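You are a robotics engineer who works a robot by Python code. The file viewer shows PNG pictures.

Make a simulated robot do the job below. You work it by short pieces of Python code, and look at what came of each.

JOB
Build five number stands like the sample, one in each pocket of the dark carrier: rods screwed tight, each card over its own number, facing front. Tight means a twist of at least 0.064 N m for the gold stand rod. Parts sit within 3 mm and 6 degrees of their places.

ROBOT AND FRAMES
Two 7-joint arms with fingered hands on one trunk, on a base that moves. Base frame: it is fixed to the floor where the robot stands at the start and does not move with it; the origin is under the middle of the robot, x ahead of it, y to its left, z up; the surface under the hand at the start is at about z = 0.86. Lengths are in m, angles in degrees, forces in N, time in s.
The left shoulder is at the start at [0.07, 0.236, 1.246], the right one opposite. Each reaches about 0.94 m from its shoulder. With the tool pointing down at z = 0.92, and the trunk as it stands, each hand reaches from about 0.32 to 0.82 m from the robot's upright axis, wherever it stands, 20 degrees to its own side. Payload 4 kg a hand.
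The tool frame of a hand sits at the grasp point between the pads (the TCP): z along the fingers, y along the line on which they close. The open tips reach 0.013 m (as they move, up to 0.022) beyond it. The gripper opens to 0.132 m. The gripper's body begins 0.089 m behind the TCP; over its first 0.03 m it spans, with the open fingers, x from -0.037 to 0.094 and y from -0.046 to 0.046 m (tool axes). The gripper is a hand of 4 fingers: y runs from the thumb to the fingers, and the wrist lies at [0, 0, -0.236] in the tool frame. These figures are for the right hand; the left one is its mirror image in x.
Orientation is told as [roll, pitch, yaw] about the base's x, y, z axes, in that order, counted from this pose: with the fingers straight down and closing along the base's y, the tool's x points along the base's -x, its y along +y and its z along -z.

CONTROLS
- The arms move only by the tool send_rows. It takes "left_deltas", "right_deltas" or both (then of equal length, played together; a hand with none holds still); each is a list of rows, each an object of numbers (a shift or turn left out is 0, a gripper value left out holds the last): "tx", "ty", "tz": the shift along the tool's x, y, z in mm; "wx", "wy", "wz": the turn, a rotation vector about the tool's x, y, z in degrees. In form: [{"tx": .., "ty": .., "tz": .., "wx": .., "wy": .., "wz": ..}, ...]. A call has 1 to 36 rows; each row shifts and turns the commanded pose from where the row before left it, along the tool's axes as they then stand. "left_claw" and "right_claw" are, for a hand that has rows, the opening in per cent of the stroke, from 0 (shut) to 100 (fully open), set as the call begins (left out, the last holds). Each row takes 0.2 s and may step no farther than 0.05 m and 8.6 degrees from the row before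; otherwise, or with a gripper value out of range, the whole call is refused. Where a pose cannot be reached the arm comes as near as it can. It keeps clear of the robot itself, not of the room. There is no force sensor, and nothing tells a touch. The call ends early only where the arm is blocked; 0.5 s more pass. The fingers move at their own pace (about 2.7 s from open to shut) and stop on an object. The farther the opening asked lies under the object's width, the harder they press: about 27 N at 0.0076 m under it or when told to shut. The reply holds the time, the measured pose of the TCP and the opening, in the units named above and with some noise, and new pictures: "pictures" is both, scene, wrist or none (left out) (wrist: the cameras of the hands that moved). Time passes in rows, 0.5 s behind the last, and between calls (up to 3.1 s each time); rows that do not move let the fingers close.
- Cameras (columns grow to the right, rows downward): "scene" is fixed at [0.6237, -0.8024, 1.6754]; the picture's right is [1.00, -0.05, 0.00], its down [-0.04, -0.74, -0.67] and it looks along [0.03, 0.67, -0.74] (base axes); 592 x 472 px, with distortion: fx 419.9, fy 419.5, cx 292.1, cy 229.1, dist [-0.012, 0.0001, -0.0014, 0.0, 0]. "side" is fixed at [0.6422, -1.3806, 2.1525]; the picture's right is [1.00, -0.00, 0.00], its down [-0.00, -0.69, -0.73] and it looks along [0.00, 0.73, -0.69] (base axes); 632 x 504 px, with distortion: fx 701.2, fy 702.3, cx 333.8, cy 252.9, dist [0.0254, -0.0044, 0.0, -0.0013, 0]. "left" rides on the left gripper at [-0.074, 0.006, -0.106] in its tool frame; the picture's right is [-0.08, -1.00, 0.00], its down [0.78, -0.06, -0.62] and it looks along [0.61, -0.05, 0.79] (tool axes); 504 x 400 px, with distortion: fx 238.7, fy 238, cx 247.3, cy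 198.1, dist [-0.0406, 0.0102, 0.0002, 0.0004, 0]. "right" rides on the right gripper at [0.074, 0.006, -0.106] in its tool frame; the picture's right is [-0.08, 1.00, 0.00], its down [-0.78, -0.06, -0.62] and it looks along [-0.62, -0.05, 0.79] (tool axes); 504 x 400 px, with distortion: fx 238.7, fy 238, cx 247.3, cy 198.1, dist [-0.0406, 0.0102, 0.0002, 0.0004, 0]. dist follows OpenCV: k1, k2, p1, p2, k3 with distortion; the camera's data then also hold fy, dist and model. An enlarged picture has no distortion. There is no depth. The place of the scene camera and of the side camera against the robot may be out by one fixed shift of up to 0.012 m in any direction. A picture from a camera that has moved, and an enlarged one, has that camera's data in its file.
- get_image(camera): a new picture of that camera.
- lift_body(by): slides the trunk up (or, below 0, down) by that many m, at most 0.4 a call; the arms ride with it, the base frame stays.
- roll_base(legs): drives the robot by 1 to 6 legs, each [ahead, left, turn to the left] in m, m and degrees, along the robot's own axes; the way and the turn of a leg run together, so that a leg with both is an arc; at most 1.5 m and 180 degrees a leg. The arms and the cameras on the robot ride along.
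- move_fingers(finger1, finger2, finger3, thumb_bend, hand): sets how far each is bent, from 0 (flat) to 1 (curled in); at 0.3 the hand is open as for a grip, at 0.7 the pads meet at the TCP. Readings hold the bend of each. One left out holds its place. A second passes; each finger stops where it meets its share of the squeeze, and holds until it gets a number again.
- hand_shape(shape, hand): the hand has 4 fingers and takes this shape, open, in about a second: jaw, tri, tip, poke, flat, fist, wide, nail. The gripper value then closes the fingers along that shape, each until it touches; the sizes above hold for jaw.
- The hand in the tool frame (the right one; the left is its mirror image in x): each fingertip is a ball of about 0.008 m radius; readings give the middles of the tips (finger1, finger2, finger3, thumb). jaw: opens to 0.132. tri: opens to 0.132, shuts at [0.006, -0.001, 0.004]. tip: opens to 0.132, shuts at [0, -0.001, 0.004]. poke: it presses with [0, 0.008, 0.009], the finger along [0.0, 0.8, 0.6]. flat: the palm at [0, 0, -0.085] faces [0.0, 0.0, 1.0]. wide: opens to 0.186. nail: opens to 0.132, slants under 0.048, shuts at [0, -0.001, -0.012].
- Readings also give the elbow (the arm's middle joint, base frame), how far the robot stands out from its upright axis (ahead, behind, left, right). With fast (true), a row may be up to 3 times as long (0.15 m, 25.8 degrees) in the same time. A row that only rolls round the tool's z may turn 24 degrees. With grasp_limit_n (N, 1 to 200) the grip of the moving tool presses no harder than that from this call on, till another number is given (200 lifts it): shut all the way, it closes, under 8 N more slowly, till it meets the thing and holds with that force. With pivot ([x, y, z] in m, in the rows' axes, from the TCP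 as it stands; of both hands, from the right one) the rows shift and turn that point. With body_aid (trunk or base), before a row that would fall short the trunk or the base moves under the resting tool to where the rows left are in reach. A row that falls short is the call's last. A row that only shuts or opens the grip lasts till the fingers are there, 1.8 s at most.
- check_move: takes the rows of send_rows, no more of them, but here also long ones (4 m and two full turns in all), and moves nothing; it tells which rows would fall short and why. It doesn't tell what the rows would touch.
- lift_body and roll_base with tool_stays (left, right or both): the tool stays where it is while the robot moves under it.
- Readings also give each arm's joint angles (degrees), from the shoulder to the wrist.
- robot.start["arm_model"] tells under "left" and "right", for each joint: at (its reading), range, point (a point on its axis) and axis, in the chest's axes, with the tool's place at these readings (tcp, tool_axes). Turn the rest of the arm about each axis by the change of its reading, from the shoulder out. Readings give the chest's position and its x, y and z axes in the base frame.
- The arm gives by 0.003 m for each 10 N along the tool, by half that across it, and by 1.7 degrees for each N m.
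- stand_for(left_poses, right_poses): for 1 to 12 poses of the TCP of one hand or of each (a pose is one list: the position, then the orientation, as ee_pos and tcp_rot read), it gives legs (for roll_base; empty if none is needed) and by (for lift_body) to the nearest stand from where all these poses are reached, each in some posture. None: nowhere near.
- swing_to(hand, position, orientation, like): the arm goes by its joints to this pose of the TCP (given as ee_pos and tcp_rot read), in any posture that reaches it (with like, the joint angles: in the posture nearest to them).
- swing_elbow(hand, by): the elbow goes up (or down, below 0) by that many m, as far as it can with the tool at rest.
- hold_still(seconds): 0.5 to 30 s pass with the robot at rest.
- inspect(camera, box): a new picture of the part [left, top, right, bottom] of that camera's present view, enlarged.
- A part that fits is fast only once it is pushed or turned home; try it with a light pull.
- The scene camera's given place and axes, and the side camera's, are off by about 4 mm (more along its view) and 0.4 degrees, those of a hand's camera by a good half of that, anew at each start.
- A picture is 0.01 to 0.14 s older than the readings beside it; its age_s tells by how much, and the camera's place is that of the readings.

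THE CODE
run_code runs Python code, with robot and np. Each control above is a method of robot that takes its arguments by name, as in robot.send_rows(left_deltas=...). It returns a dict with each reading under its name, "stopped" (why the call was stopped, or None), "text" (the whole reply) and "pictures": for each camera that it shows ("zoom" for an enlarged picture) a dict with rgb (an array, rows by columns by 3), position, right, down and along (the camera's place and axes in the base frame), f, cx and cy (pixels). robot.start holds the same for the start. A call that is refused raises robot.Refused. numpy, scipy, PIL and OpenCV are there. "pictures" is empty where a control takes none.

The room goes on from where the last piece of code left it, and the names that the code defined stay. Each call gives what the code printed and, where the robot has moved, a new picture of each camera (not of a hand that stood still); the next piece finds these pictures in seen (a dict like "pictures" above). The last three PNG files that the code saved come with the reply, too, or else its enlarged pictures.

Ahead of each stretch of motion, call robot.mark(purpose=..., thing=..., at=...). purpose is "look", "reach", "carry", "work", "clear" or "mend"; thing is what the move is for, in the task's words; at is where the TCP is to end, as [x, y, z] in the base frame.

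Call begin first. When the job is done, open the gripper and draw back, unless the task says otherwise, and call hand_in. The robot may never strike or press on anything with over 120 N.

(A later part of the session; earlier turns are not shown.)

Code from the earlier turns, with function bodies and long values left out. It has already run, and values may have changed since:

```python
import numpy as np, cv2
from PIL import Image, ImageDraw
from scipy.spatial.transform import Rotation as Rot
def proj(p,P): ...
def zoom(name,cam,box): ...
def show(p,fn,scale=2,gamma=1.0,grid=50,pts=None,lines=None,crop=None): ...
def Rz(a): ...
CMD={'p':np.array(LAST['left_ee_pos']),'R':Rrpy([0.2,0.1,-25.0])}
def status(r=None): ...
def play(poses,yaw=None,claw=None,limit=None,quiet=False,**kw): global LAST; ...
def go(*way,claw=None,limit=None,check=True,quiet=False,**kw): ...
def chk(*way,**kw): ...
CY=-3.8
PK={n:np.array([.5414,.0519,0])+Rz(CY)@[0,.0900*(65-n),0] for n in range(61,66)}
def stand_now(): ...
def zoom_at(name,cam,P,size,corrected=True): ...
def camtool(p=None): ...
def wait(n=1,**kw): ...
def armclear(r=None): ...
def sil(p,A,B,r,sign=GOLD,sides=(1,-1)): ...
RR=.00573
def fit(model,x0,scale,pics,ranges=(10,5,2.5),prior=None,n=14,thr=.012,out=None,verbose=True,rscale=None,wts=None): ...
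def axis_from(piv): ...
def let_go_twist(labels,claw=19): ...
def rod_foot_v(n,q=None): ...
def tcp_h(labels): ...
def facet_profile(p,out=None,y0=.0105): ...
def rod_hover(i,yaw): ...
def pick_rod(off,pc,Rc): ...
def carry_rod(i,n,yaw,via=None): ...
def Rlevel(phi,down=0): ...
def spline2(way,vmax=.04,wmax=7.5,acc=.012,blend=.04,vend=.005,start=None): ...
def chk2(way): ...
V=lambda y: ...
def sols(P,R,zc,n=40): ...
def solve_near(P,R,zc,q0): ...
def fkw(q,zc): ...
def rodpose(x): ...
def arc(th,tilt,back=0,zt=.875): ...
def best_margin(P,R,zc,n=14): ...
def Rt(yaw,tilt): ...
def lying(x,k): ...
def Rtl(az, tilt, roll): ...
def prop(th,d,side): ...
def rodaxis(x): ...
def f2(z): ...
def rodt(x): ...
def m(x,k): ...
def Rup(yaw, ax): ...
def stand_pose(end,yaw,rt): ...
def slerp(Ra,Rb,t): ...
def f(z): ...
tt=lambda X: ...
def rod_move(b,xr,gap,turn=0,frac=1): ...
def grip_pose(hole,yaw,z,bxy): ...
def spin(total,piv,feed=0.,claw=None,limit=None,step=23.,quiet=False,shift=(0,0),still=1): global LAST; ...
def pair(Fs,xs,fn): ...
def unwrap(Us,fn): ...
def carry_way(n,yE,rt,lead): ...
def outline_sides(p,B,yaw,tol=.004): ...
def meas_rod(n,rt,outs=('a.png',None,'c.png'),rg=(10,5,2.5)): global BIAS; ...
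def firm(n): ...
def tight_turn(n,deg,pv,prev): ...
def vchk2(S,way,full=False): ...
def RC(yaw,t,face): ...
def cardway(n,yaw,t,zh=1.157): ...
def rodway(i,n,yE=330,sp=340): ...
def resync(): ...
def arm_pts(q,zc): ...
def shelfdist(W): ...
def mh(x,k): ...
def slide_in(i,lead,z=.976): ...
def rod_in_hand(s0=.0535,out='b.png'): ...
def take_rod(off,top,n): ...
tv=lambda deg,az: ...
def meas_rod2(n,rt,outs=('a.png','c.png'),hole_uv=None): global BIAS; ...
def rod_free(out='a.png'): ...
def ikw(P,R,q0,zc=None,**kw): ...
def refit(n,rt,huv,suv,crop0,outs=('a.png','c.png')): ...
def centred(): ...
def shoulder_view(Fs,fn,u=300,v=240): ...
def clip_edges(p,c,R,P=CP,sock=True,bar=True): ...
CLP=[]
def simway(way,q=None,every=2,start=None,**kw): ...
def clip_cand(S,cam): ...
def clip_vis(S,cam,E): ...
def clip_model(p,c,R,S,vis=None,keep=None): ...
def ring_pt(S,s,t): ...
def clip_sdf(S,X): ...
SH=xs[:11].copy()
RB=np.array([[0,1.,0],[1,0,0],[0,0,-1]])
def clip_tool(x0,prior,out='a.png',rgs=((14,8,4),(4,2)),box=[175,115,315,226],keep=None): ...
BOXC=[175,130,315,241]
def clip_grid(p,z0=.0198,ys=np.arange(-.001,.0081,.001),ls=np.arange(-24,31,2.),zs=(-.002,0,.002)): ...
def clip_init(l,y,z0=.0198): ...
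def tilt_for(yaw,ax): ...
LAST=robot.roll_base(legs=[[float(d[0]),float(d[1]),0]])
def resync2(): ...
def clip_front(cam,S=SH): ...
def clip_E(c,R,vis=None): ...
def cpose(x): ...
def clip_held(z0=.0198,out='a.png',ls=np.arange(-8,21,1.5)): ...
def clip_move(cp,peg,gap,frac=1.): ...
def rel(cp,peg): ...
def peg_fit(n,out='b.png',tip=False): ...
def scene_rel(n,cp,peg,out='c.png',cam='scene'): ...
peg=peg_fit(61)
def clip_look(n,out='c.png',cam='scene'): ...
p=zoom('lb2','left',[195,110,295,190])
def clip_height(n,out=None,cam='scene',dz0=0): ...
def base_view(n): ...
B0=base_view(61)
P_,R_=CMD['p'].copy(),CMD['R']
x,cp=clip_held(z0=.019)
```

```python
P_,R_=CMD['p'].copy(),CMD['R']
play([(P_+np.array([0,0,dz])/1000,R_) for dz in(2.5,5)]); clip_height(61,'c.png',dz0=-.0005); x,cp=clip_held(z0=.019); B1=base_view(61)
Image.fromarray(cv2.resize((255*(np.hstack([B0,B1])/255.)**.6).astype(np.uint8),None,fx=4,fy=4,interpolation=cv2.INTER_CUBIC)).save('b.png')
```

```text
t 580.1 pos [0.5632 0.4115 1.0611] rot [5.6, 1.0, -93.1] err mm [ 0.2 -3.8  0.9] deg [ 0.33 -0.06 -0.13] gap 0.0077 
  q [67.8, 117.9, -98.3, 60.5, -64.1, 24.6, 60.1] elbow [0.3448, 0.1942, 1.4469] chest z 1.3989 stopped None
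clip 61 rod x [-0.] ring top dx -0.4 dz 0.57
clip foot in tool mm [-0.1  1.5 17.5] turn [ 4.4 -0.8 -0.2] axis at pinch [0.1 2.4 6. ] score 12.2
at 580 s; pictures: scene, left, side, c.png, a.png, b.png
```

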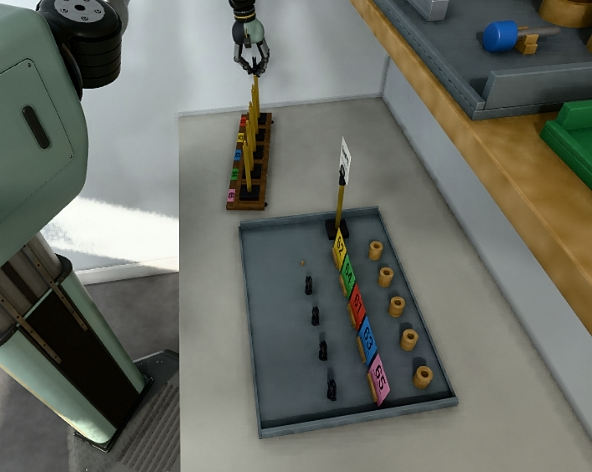

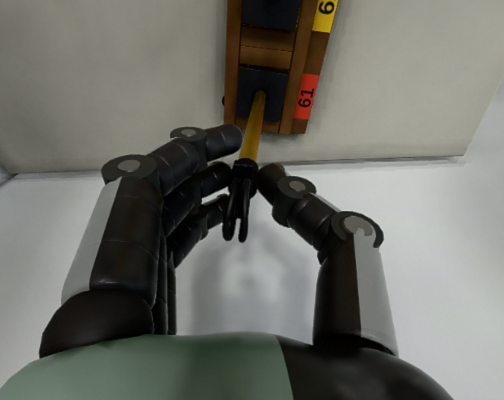

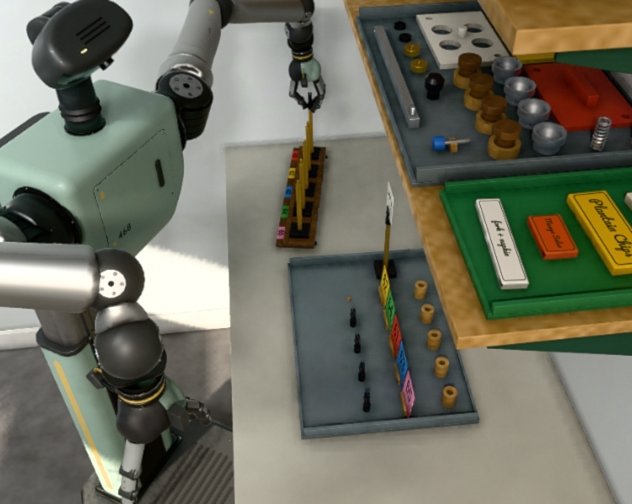

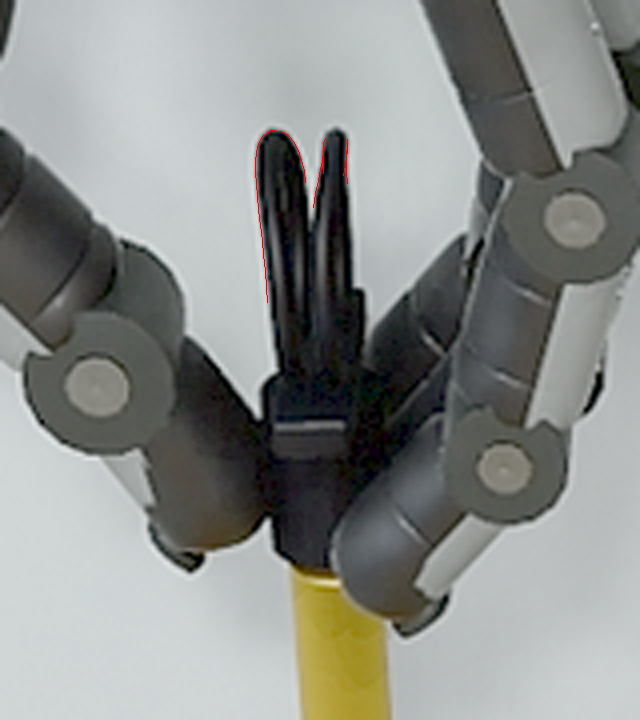

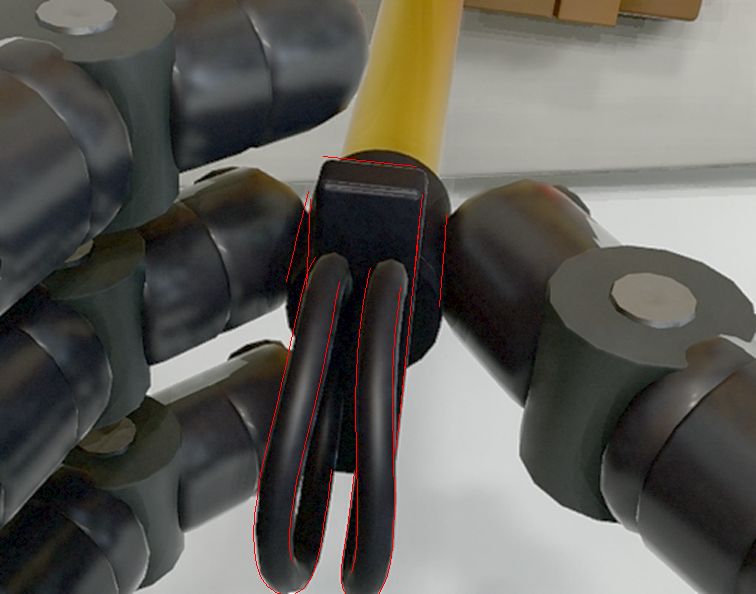

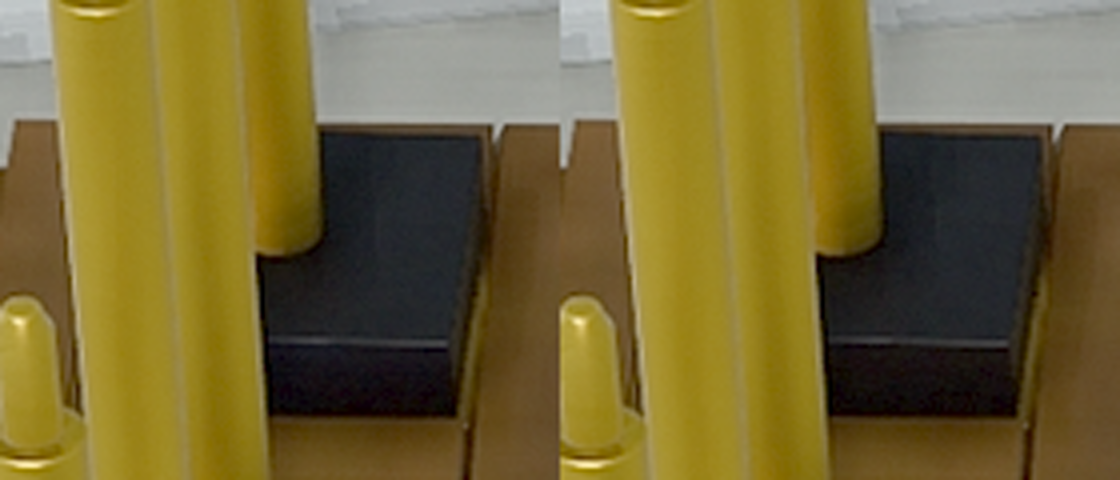

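```python
print(LAST['left_bend'])
LAST=robot.move_fingers(finger2=.85,thumb_bend=.85,hand='left'); print(LAST['left_bend'],LAST['left_fingertips'],LAST['stopped']); status()
x,cp=clip_held(z0=.0175); clip_height(61,'c.png',dz0=.0005)
```

```text
[0.68, 0.65, 0.68, 0.68]
[0.68, 0.63, 0.68, 0.69] [[-0.0233, 0.0103, 0.005], [0.001, 0.0185, 0.0067], [0.0229, 0.0117, 0.0052], [-0.0003, -0.0069, 0.0012]] None
t 581.0 pos [0.5632 0.4115 1.0611] rot [5.6, 1.0, -93.1] err mm [ 0.2 -3.8  0.9] deg [ 0.33 -0.06 -0.13] gap 0.015 
  q [67.9, 117.9, -98.3, 60.5, -64.1, 24.6, 60.1] elbow [0.3448, 0.1942, 1.4469] chest z 1.3989 stopped None
clip foot in tool mm [ 0.2  4.6 15.5] turn [14.7 -0.1  0.6] axis at pinch [0.2 7.  6.3] score 11.9
clip 61 rod x [3.4] ring top dx 1.2 dz 7.03
at 581 s; pictures: scene, left, side, a.png, c.png
```

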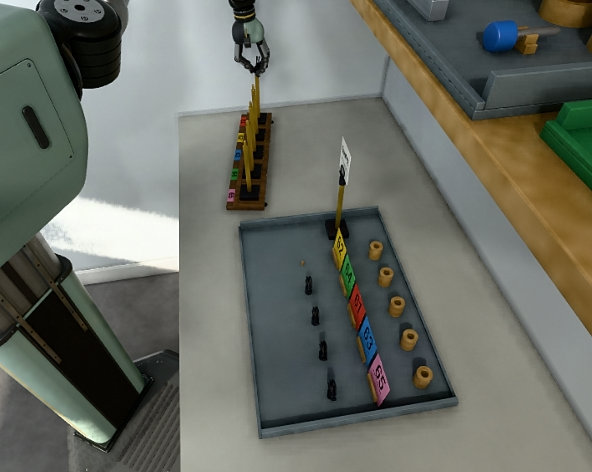

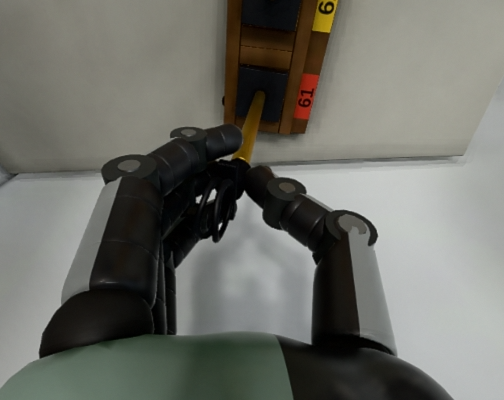

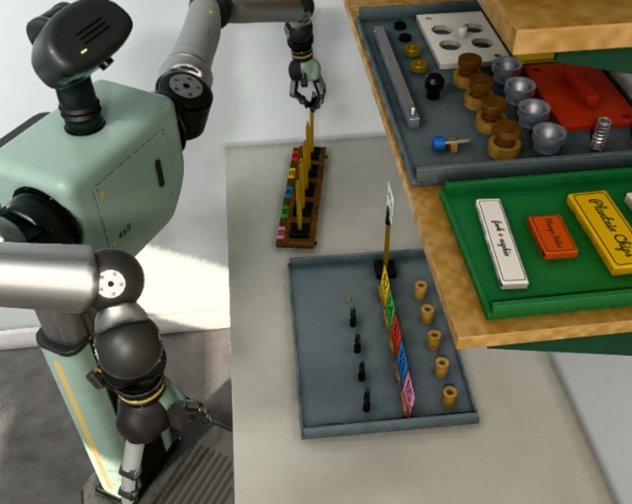

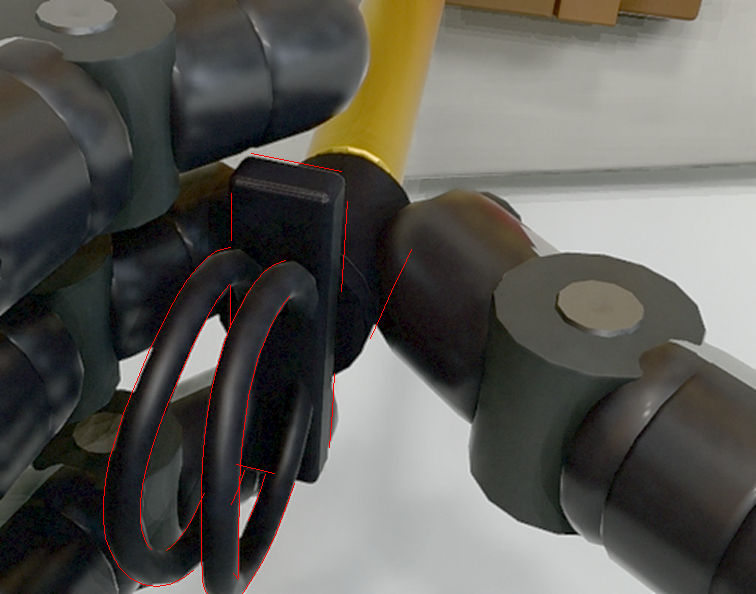

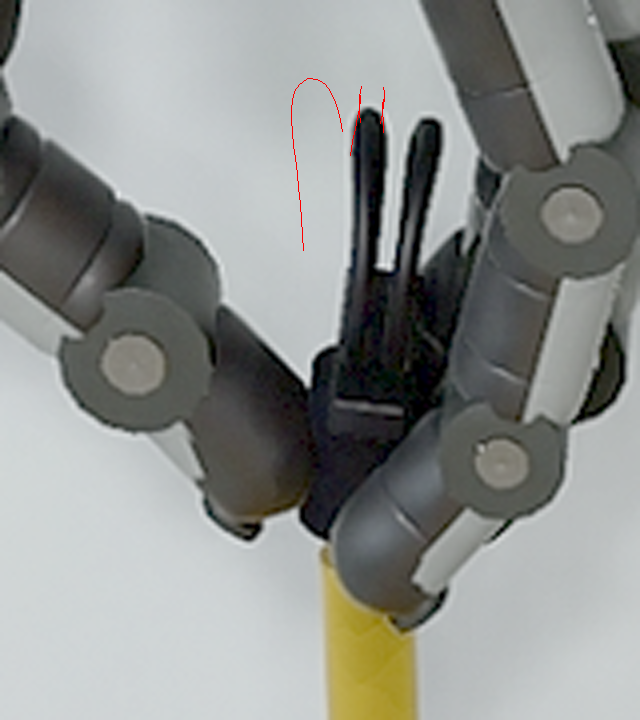

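```python
up=peg[1]; pg=(np.array([0,.0013,.0176])-up*.0023,up); x[5]*=.5; cp=cpose(x); rel(cp,pg)
P_,R_=CMD['p'].copy(),CMD['R']
Pa,Ra=clip_move(cp,pg,.005); Pb,Rb=clip_move(cp,pg,.0205)
play([(P_+(Pa-P_)*t,slerp(R_,Ra,t)) for t in(.4,.85)]+[(Pa+(Pb-Pa)*t,Ra) for t in(.15,.55,.9,1)]); print(LAST['left_fingertips'])
x,cp=clip_held(z0=.016,ls=np.arange(4,24,1.5)); x[5]*=.5; cp=cpose(x); peg=peg_fit(61); rel(cp,peg); d=scene_rel(61,cp,peg)
```

```text
foot from shoulder mm [3.1 0.  4.7] lean x,y [ 8.9 -1.3] yaw 0.7
t 582.7 pos [0.5571 0.4137 1.0774] rot [14.7, 0.2, -93.5] err mm [-0.6 -2.1  2.5] deg [ 0.32 -0.16  0.05] gap 0.0151 
  q [73.1, 125.5, -98.7, 65.5, -59.8, 26.2, 58.6] elbow [0.2995, 0.1923, 1.4469] chest z 1.3989 stopped None
[[-0.0233, 0.0103, 0.005], [0.001, 0.0185, 0.0067], [0.0229, 0.0117, 0.0052], [0.0006, -0.0075, 0.0004]]
clip foot in tool mm [-0.2  4.8 15.4] turn [14.8 -0.5  0.6] axis at pinch [-0.1  7.1  6.3] score 11.9
shoulder [0.5658 0.4106 1.0435] in tool mm [-1.5 -0.9 34.7]
foot from shoulder mm [ 0.6  1.3 20.2] lean x,y [0.1 0.4] yaw -0.1
scene: clip off by [-0.   1.1] -> peg lower by 1.4 foot from shoulder [ 0.3  0.6 21.6]
at 583 s; pictures: scene, left, side, a.png, b.png, c.png
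```

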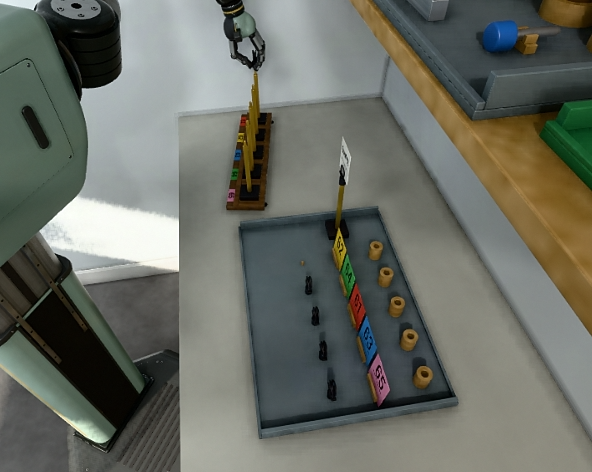

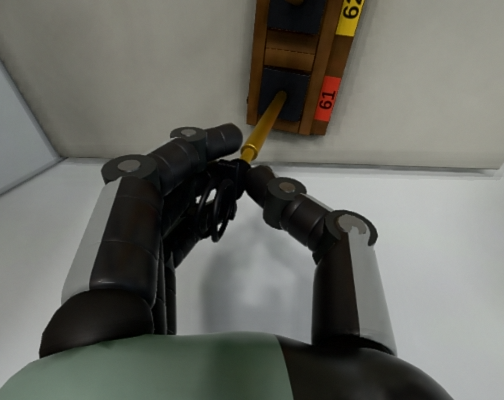

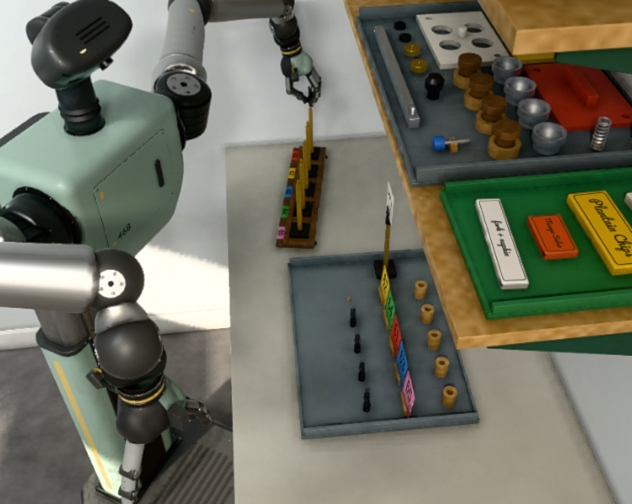

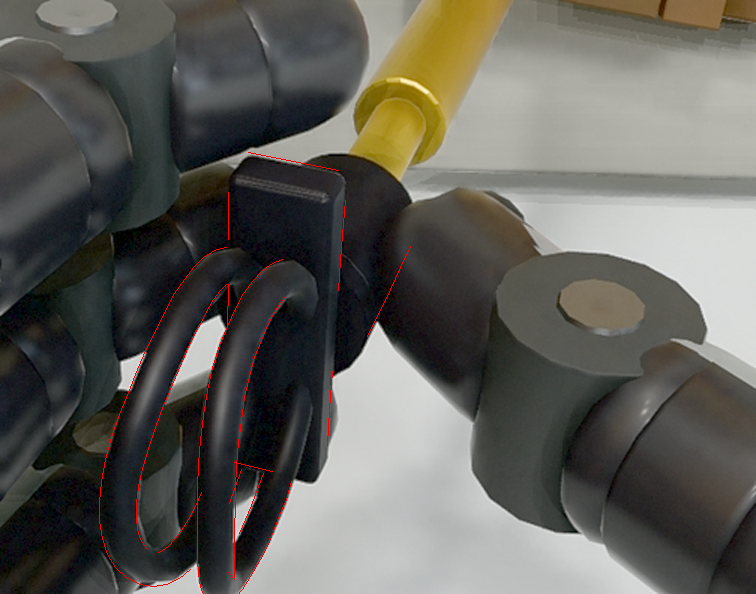

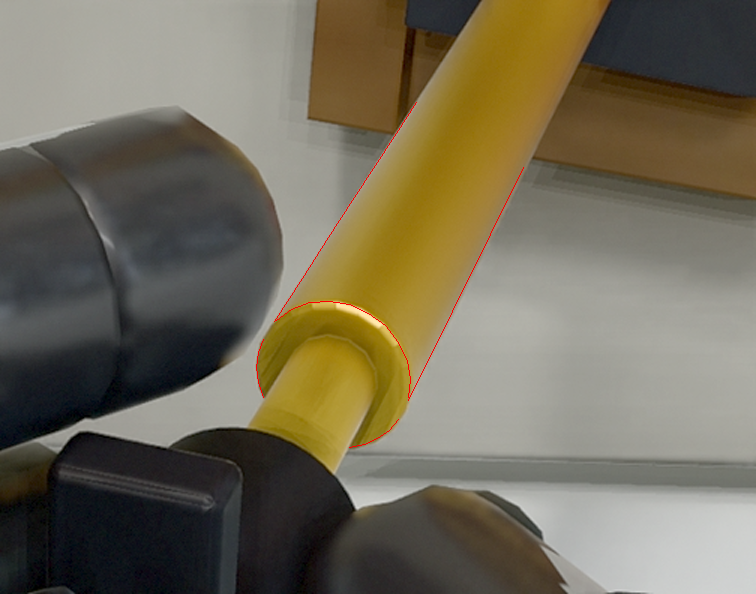

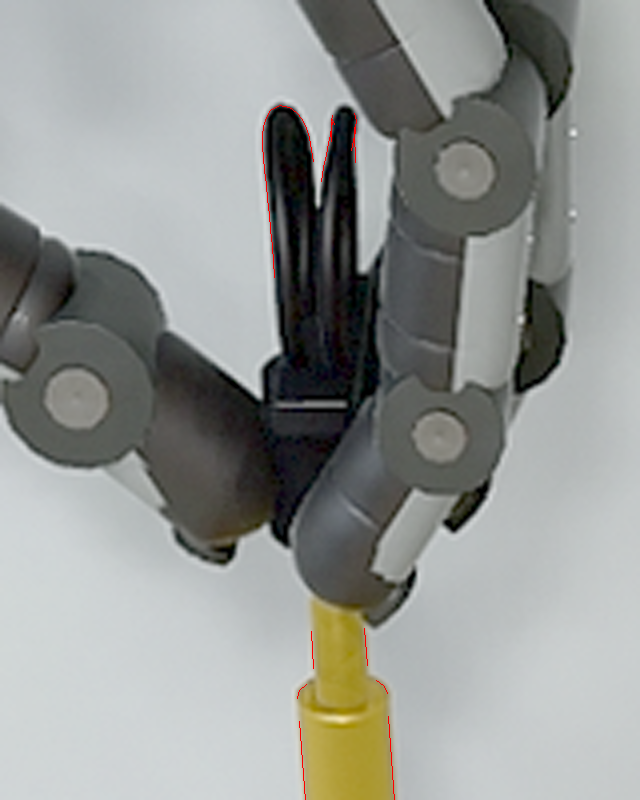

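```python
P_,R_=CMD['p'].copy(),CMD['R']
play([(P_+np.array([-.3,-.5,dz])/1000,R_) for dz in(-2.5,-6,-11,-16,-21,-25,-28.5)]); print(LAST['left_fingertips'])
clip_height(61,'c.png',dz0=-.0015); x,cp=clip_held(z0=.015,ls=np.arange(4,24,1.5))
```

```text
t 584.3 pos [0.5553 0.412  1.0516] rot [14.9, 0.3, -93.6] err mm [-2.1 -3.3  5.2] deg [ 0.41 -0.36 -0.05] gap 0.0139 
  q [76.5, 124.5, -103.8, 64.6, -56.8, 25.6, 58.7] elbow [0.2998, 0.1967, 1.4339] chest z 1.401 stopped None
[[-0.0233, 0.0103, 0.005], [-0.0001, 0.0211, 0.0068], [0.0229, 0.0117, 0.0052], [-0.0001, -0.005, 0.0006]]
clip 61 rod x [-0.1] ring top dx 0.1 dz -1.72
clip foot in tool mm [ 0.   4.5 13.8] turn [17.4 -0.4  0.5] axis at pinch [0.  6.8 6.4] score 9.1
at 584 s; pictures: scene, left, side, c.png, a.png
```

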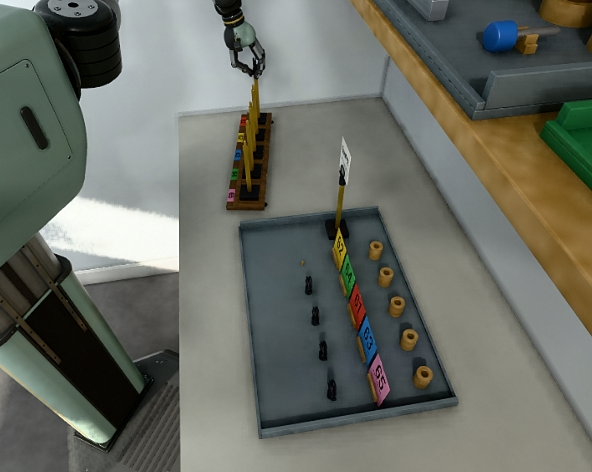

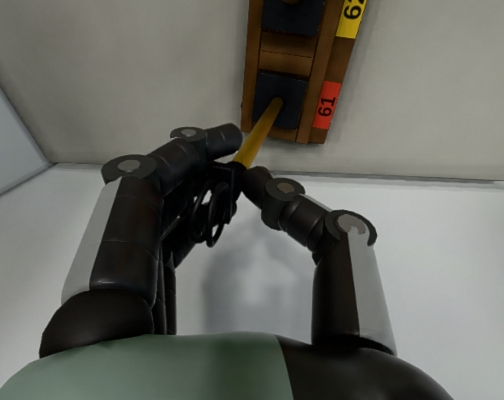

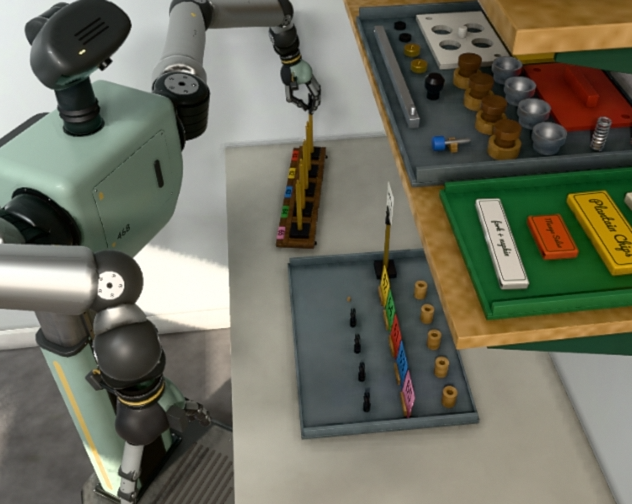

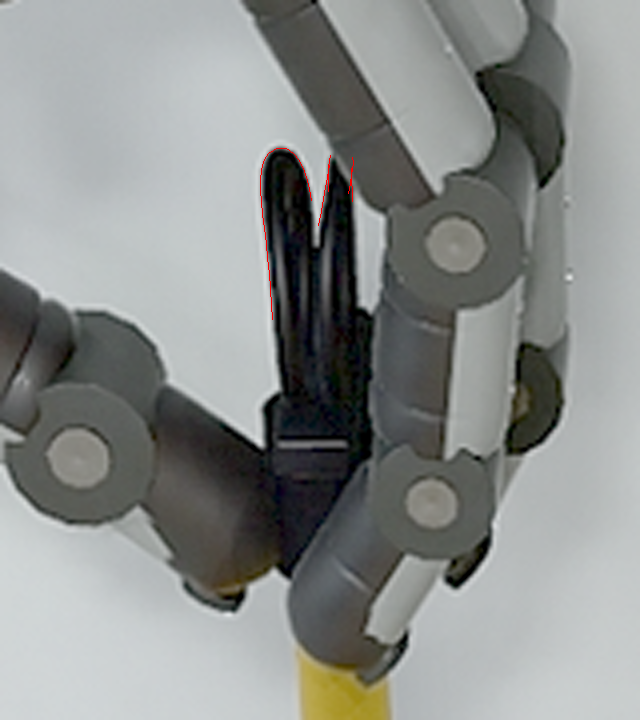

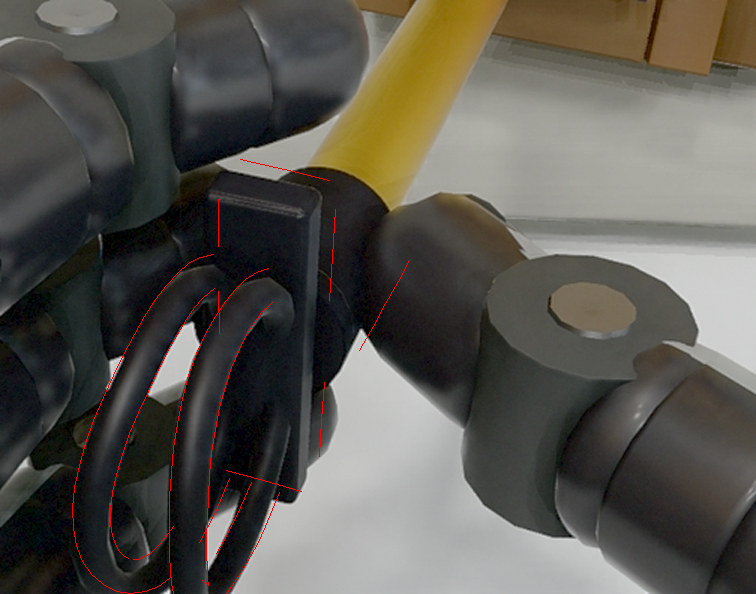

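```python
B0=base_view(61); P_,R_=CMD['p'].copy(),CMD['R']
play([(P_+np.array([0,0,dz])/1000,R_) for dz in(3,5.5,7)]); print(LAST['left_fingertips']); clip_height(61,'c.png',dz0=-.0005); B1=base_view(61)
Image.fromarray(cv2.resize((255*(np.hstack([B0,B1])/255.)**.6).astype(np.uint8),None,fx=4,fy=4,interpolation=cv2.INTER_CUBIC)).save('b.png')
p=zoom('lw','left',BOXC); show(p,'a.png',scale=1.5,gamma=.55,grid=0)
```

```text
t 585.4 pos [0.5565 0.4125 1.0562] rot [14.6, 0.2, -93.5] err mm [-0.9 -2.8  2.8] deg [ 0.33 -0.06  0.05] gap 0.0142 
  q [75.7, 124.7, -102.7, 65.0, -57.5, 25.6, 58.8] elbow [0.3038, 0.1939, 1.4401] chest z 1.4003 stopped None
[[-0.0233, 0.0103, 0.005], [-0.0002, 0.0192, 0.0073], [0.0229, 0.0117, 0.0052], [-0.0003, -0.0056, 0.0005]]
clip 61 rod x [0.1] ring top dx -0.0 dz 0.94
at 585 s; pictures: scene, left, side, c.png, b.png, a.png
```

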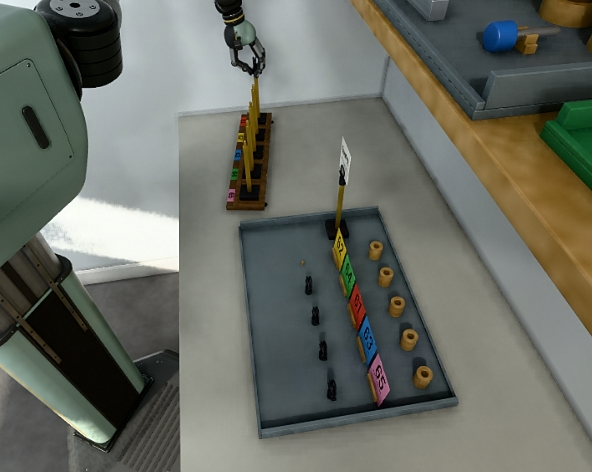

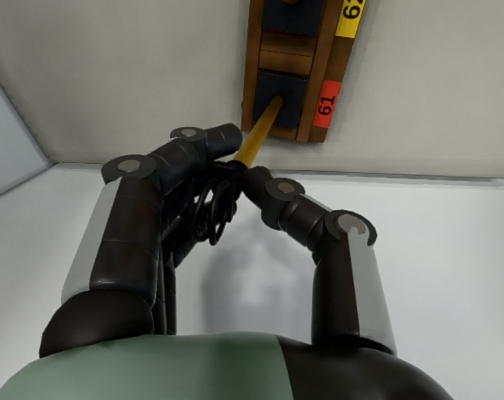

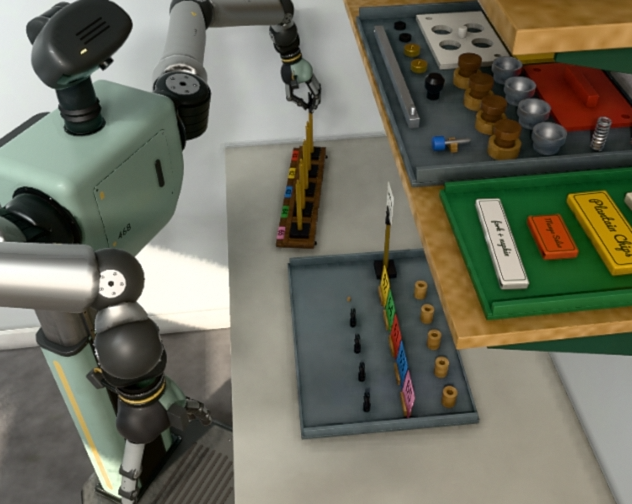

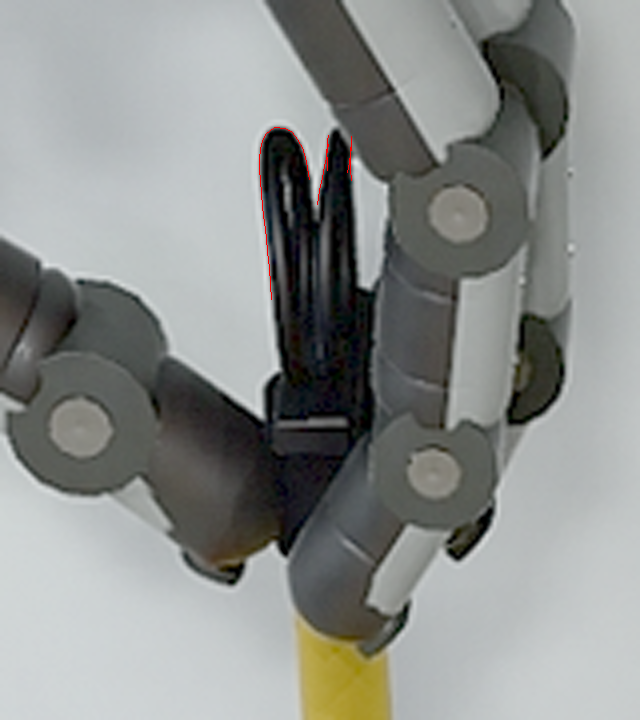

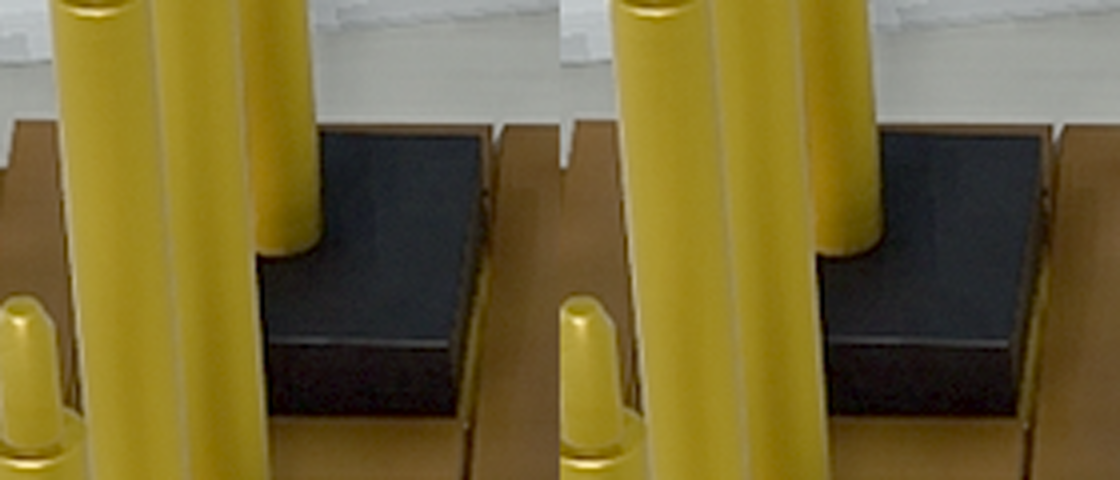

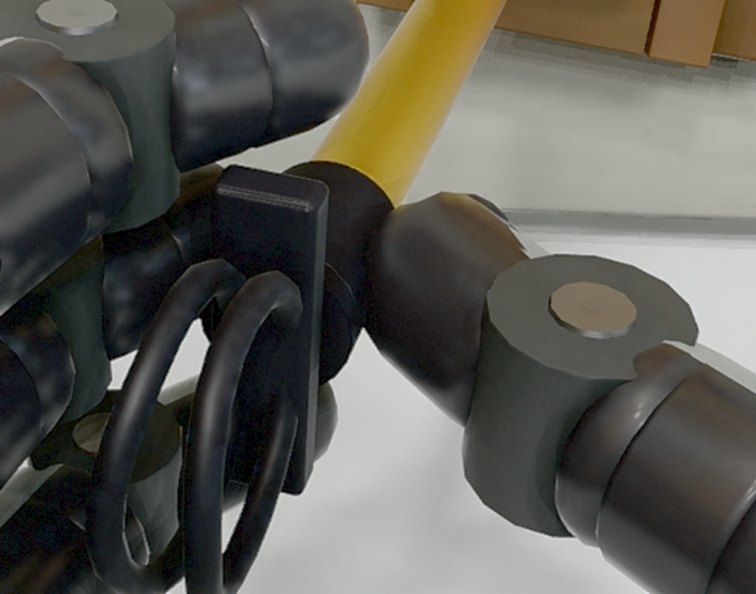

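```python
P_,R_=CMD['p'].copy(),CMD['R']
play([(P_+np.array([0,0,dz])/1000,R_) for dz in(5,11,15.5,15.5,12,7,2,-3,-6.5)]); print(LAST['left_fingertips']); clip_height(61,'c.png',dz0=-.0015)
p=zoom('lw','left',BOXC); show(p,'a.png',scale=1.5,gamma=.55,grid=0)
```

```text
t 587.5 pos [0.5557 0.4116 1.0522] rot [14.8, 0.2, -93.6] err mm [-1.7 -3.7  5.3] deg [ 0.32 -0.26 -0.05] gap 0.014 
  q [76.3, 124.6, -103.7, 64.7, -56.7, 25.6, 58.8] elbow [0.3003, 0.1966, 1.4342] chest z 1.4003 stopped None
[[-0.0233, 0.0103, 0.005], [0.0003, 0.0208, 0.0077], [0.0229, 0.0117, 0.0052], [0.0002, -0.0055, 0.0005]]
clip 61 rod x [-0.2] ring top dx 0.4 dz -1.71
at 587 s; pictures: scene, left, side, c.png, a.png
```

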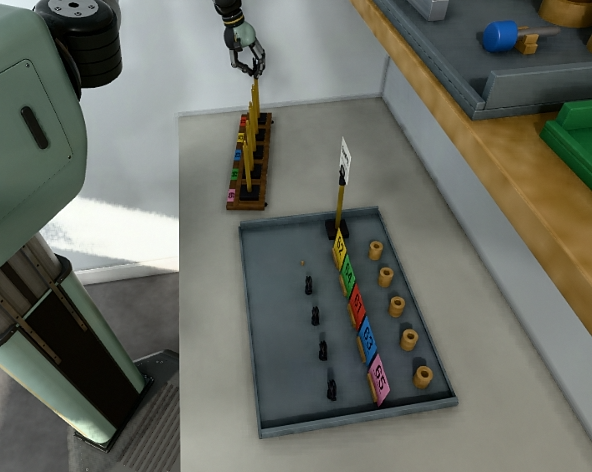

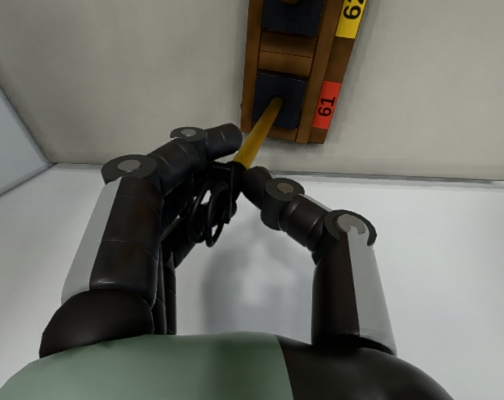

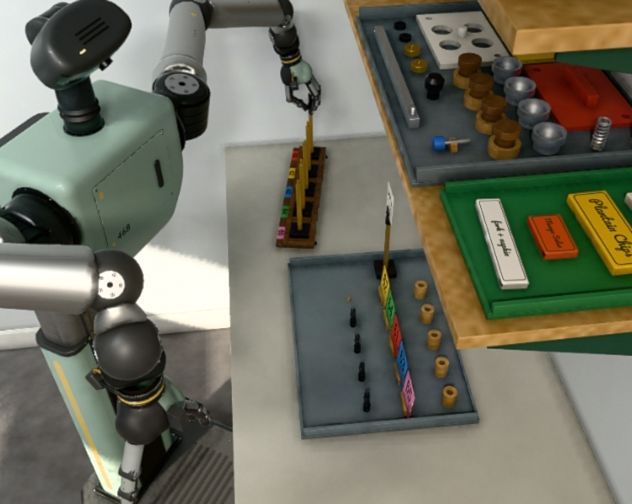

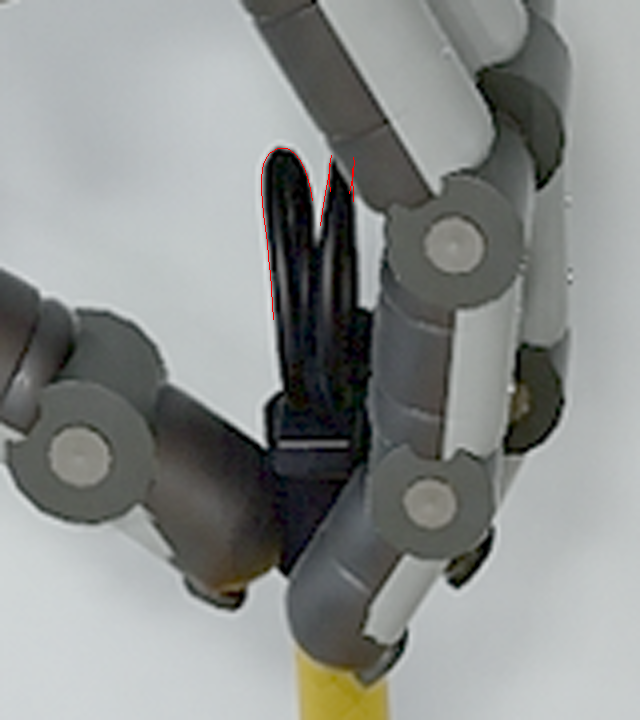

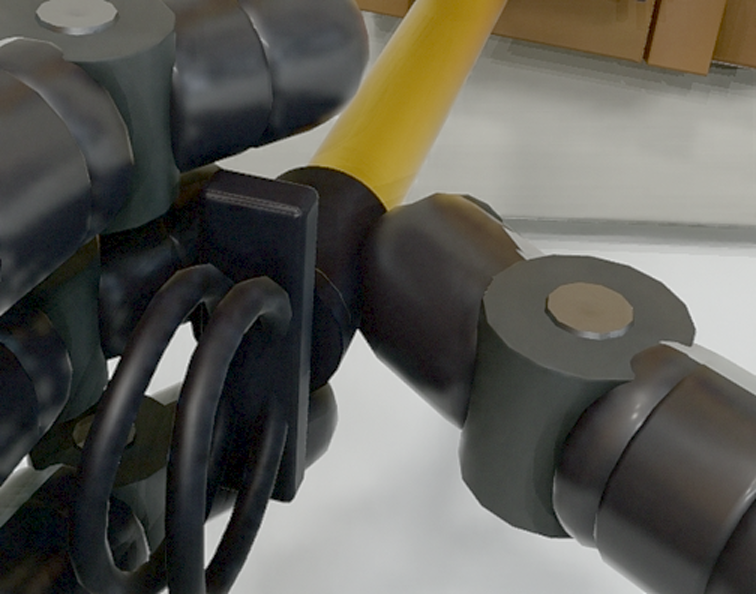

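```python
robot.mark(purpose='clear',thing='black card clip',at=[.557,.40,1.12])
wait(1,claw=36); print(LAST['left_fingertips']); clip_height(61,'c.png',dz0=-.0015)
def clip_free(n,out='a.png',c0_=None):
    pc,Rc=camtool(); c=Rc.T@(np.r_[PK[n][:2]+[.0003,-.0003],1.0425]-pc) if c0_ is None else c0_
    yw=CY if (Rc@RB)[0,0]>0 else CY+180
    r=np.degrees(Rot.from_matrix(Rc.T@Rz(yw)@RB.T).as_rotvec()); 
    x,cp=clip_tool(np.r_[c,r],[.003,.005,.002,.5,.5,5],out=out,box=BOXC,rgs=((14,8,4),(4,2)))
    Rw=Rc@cp[1]; print('  world yaw',round((np.degrees(np.arctan2(Rw[1,0],Rw[0,0]))+90)%180-90,1),'foot',pc+Rc@cp[0]); return x,cp
x,cp=clip_free(61)
```

```text
t 589.2 pos [0.5565 0.4124 1.0486] rot [14.6, 0.2, -93.5] err mm [-0.9 -2.9  1.7] deg [ 0.33 -0.06  0.05] gap 0.0472 
  q [76.5, 124.4, -104.0, 64.7, -56.7, 25.5, 58.9] elbow [0.3019, 0.1958, 1.434] chest z 1.401 stopped None
[[-0.0228, 0.0314, 0.0044], [0.0004, 0.0333, 0.0051], [0.0229, 0.031, 0.006], [-0.0001, -0.0327, 0.0031]]
clip 61 rod x [-0.] ring top dx 0.6 dz -1.69
clip foot in tool mm [ 0.3  7.7 10.4] turn [14.7 -0.   0.1]
  world yaw -3.5 foot [0.5657 0.4111 1.0399]
at 589 s; pictures: scene, left, side, c.png, a.png
```

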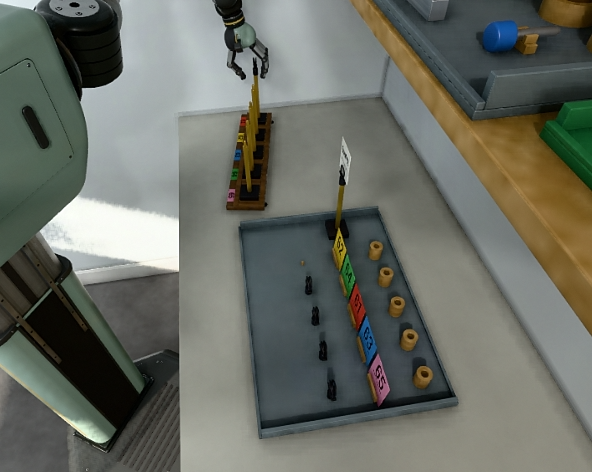

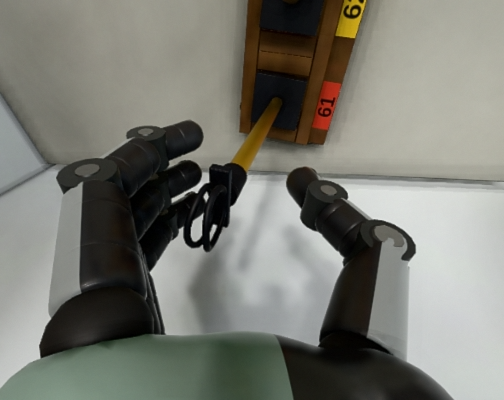

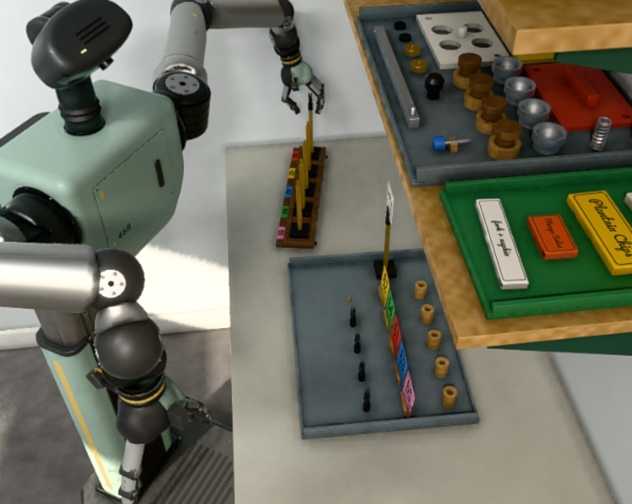

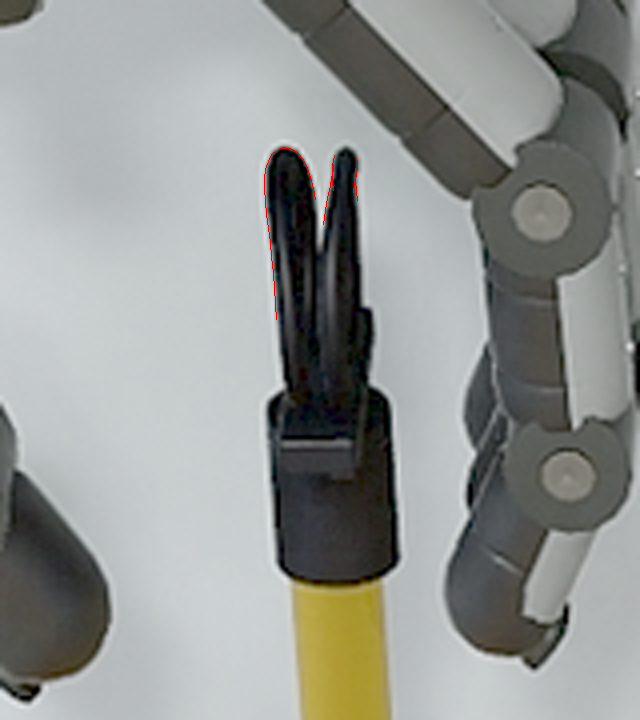

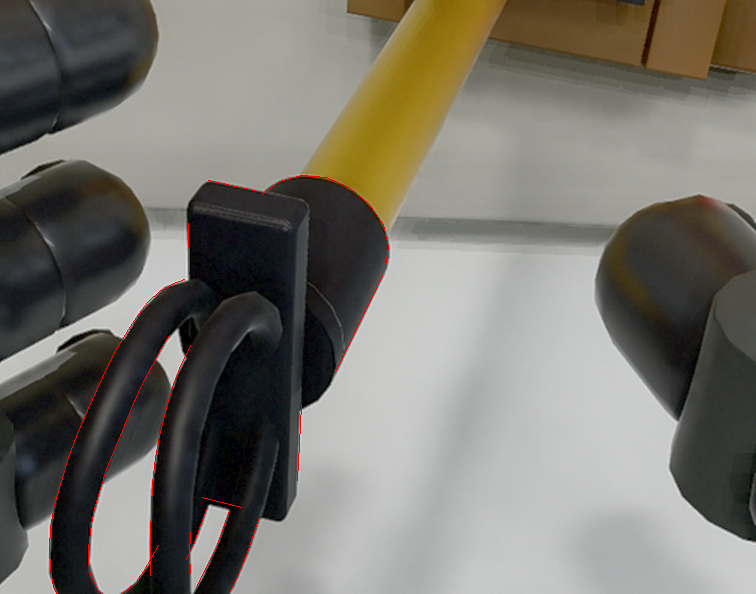

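```python
c0,H0=stand_now()
def to_clip(i,lead,sim=False):
    bias=np.array([-.001,-.001,.001]); g=np.r_[CLP[i-1][:2],.887]-V(96)@[0,.001,0]-bias*[1,1,0]
    w=lead+[([g[0]-.004,g[1]+.03,.965],96),([g[0],g[1],.93],96),(g,96)]
    if sim: simway(w,every=4); print(chk(*w)); return
    robot.mark(purpose='reach',thing='black card clip',at=[float(v) for v in g])
    go(*w,vend=.005,blend=.04); armclear()
    return clip_tool([0,.002,.0215,0,0,0],[.005,.005,.003,.3,.3,3],out='a.png',box=BOXC,rgs=((30,18,8),(8,4),(3,2)))
P=CMD['p'].copy(); Tt=np.degrees(Rot.from_matrix(CMD['R']@V(CMD['yaw']).T).as_rotvec()); print(Tt,CMD['yaw'])
lead=[(P+[0,-.008,.04],266.2,Tt),([.557,.33,1.105],262,Tt*.6),([.565,.10,1.10],170),([.62,-.10,1.03],110)]
to_clip(2,lead,sim=True)
```

```text
[ -1.0634 -14.5253   0.2696] 266.2
[0.557 0.413 1.06 ] elbow [0.3  0.2  1.44] 0.189 [  75.  125. -102.   65.  -58.   26.   59.] 0.0
[0.558 0.3   1.104] elbow [0.26 0.19 1.48] 0.145 [ 68. 133. -88.  95. -66.  15.  61.] 0.0
[0.561 0.222 1.103] elbow [0.27 0.18 1.5 ] 0.141 [ 63. 133. -84. 111. -66.  12.  45.] 0.0
[0.563 0.144 1.101] elbow [0.29 0.18 1.51] 0.136 [ 59. 131. -79. 123. -67.   9.  29.] 0.0
[0.578 0.054 1.084] elbow [0.35 0.19 1.49] 0.138 [ 56. 121. -73. 132. -70.   4.  16.] 0.0
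[ 0.606 -0.05   1.047] elbow [0.45 0.18 1.43] 0.155 [ 53. 101. -67. 135. -76.  -5.   5.] 0.0
[ 0.655 -0.181  0.991] elbow [0.58 0.09 1.34] 0.179 [ 64.  71. -79. 122. -83. -14.  -4.] 0.0001
[ 0.682 -0.267  0.897] elbow [ 0.62 -0.    1.28] 0.225 [ 59.  52. -84. 102. -75. -22. -13.] 0.0
[ 0.682 -0.267  0.887] elbow [ 0.62 -0.    1.28] 0.228 [ 58.  52. -84. 101. -74. -22. -14.] 0.0
rows 30 min shelf 0.134
(30, 'every row is in reach')
at 589 s; pictures: scene, side
```

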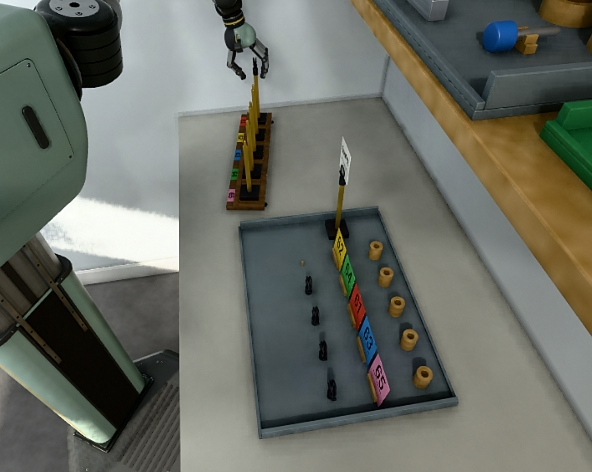

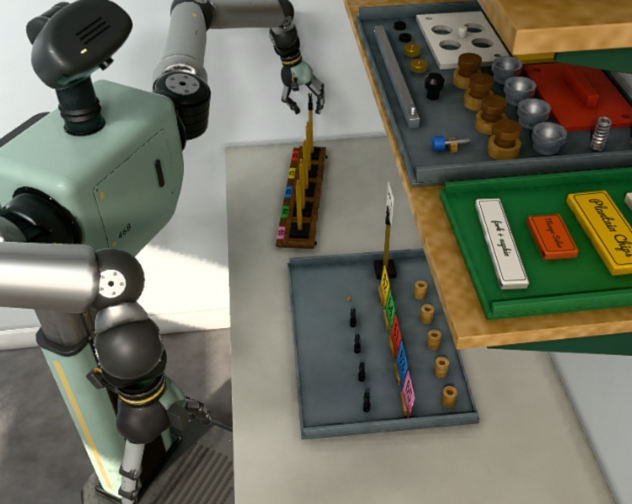

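```python
def to_clip(i,lead,claw=None):
    g=np.r_[CLP[i-1][:2],.8875]-V(96)@[0,.001,0]
    w=lead+[([g[0]-.004,g[1]+.03,.965],96),([g[0],g[1],.93],96),(g,96)]
    simway(w,every=0)
    robot.mark(purpose='reach',thing='black card clip',at=[float(v) for v in g])
    go(*w,vend=.005,blend=.04,claw=claw); armclear()
    pc,Rc=camtool(); c=Rc.T@(CLP[i-1]-pc)
    return clip_tool([c[0],c[1]+.001,c[2],0,0,0],[.005,.005,.003,.3,.3,3],out='a.png',box=BOXC,rgs=((24,14,8),(8,4),(3,2)))
x,cp=to_clip(2,lead,claw=33)
```

```text
rows 30 min shelf 0.134
t 596.3 pos [ 0.6799 -0.2715  0.8857] rot [-0.1, -0.2, 95.9] err mm [-1.4 -3.2 -1.8] deg [ 0.21 -0.08 -0.1 ] gap 0.0439 
  q [70.1, 51.7, -101.0, 103.4, -66.6, -18.2, -9.8] elbow [0.6359, -0.0148, 1.3125] chest z 1.4001 stopped None
  elbow [ 0.635 -0.015  1.313] j5 [ 0.701 -0.264  1.197] axis to shelf 0.194
clip foot in tool mm [-3.1  0.4 21. ] turn [ 0.1  0.3 -0. ]
at 596 s; pictures: scene, left, side, a.png
```

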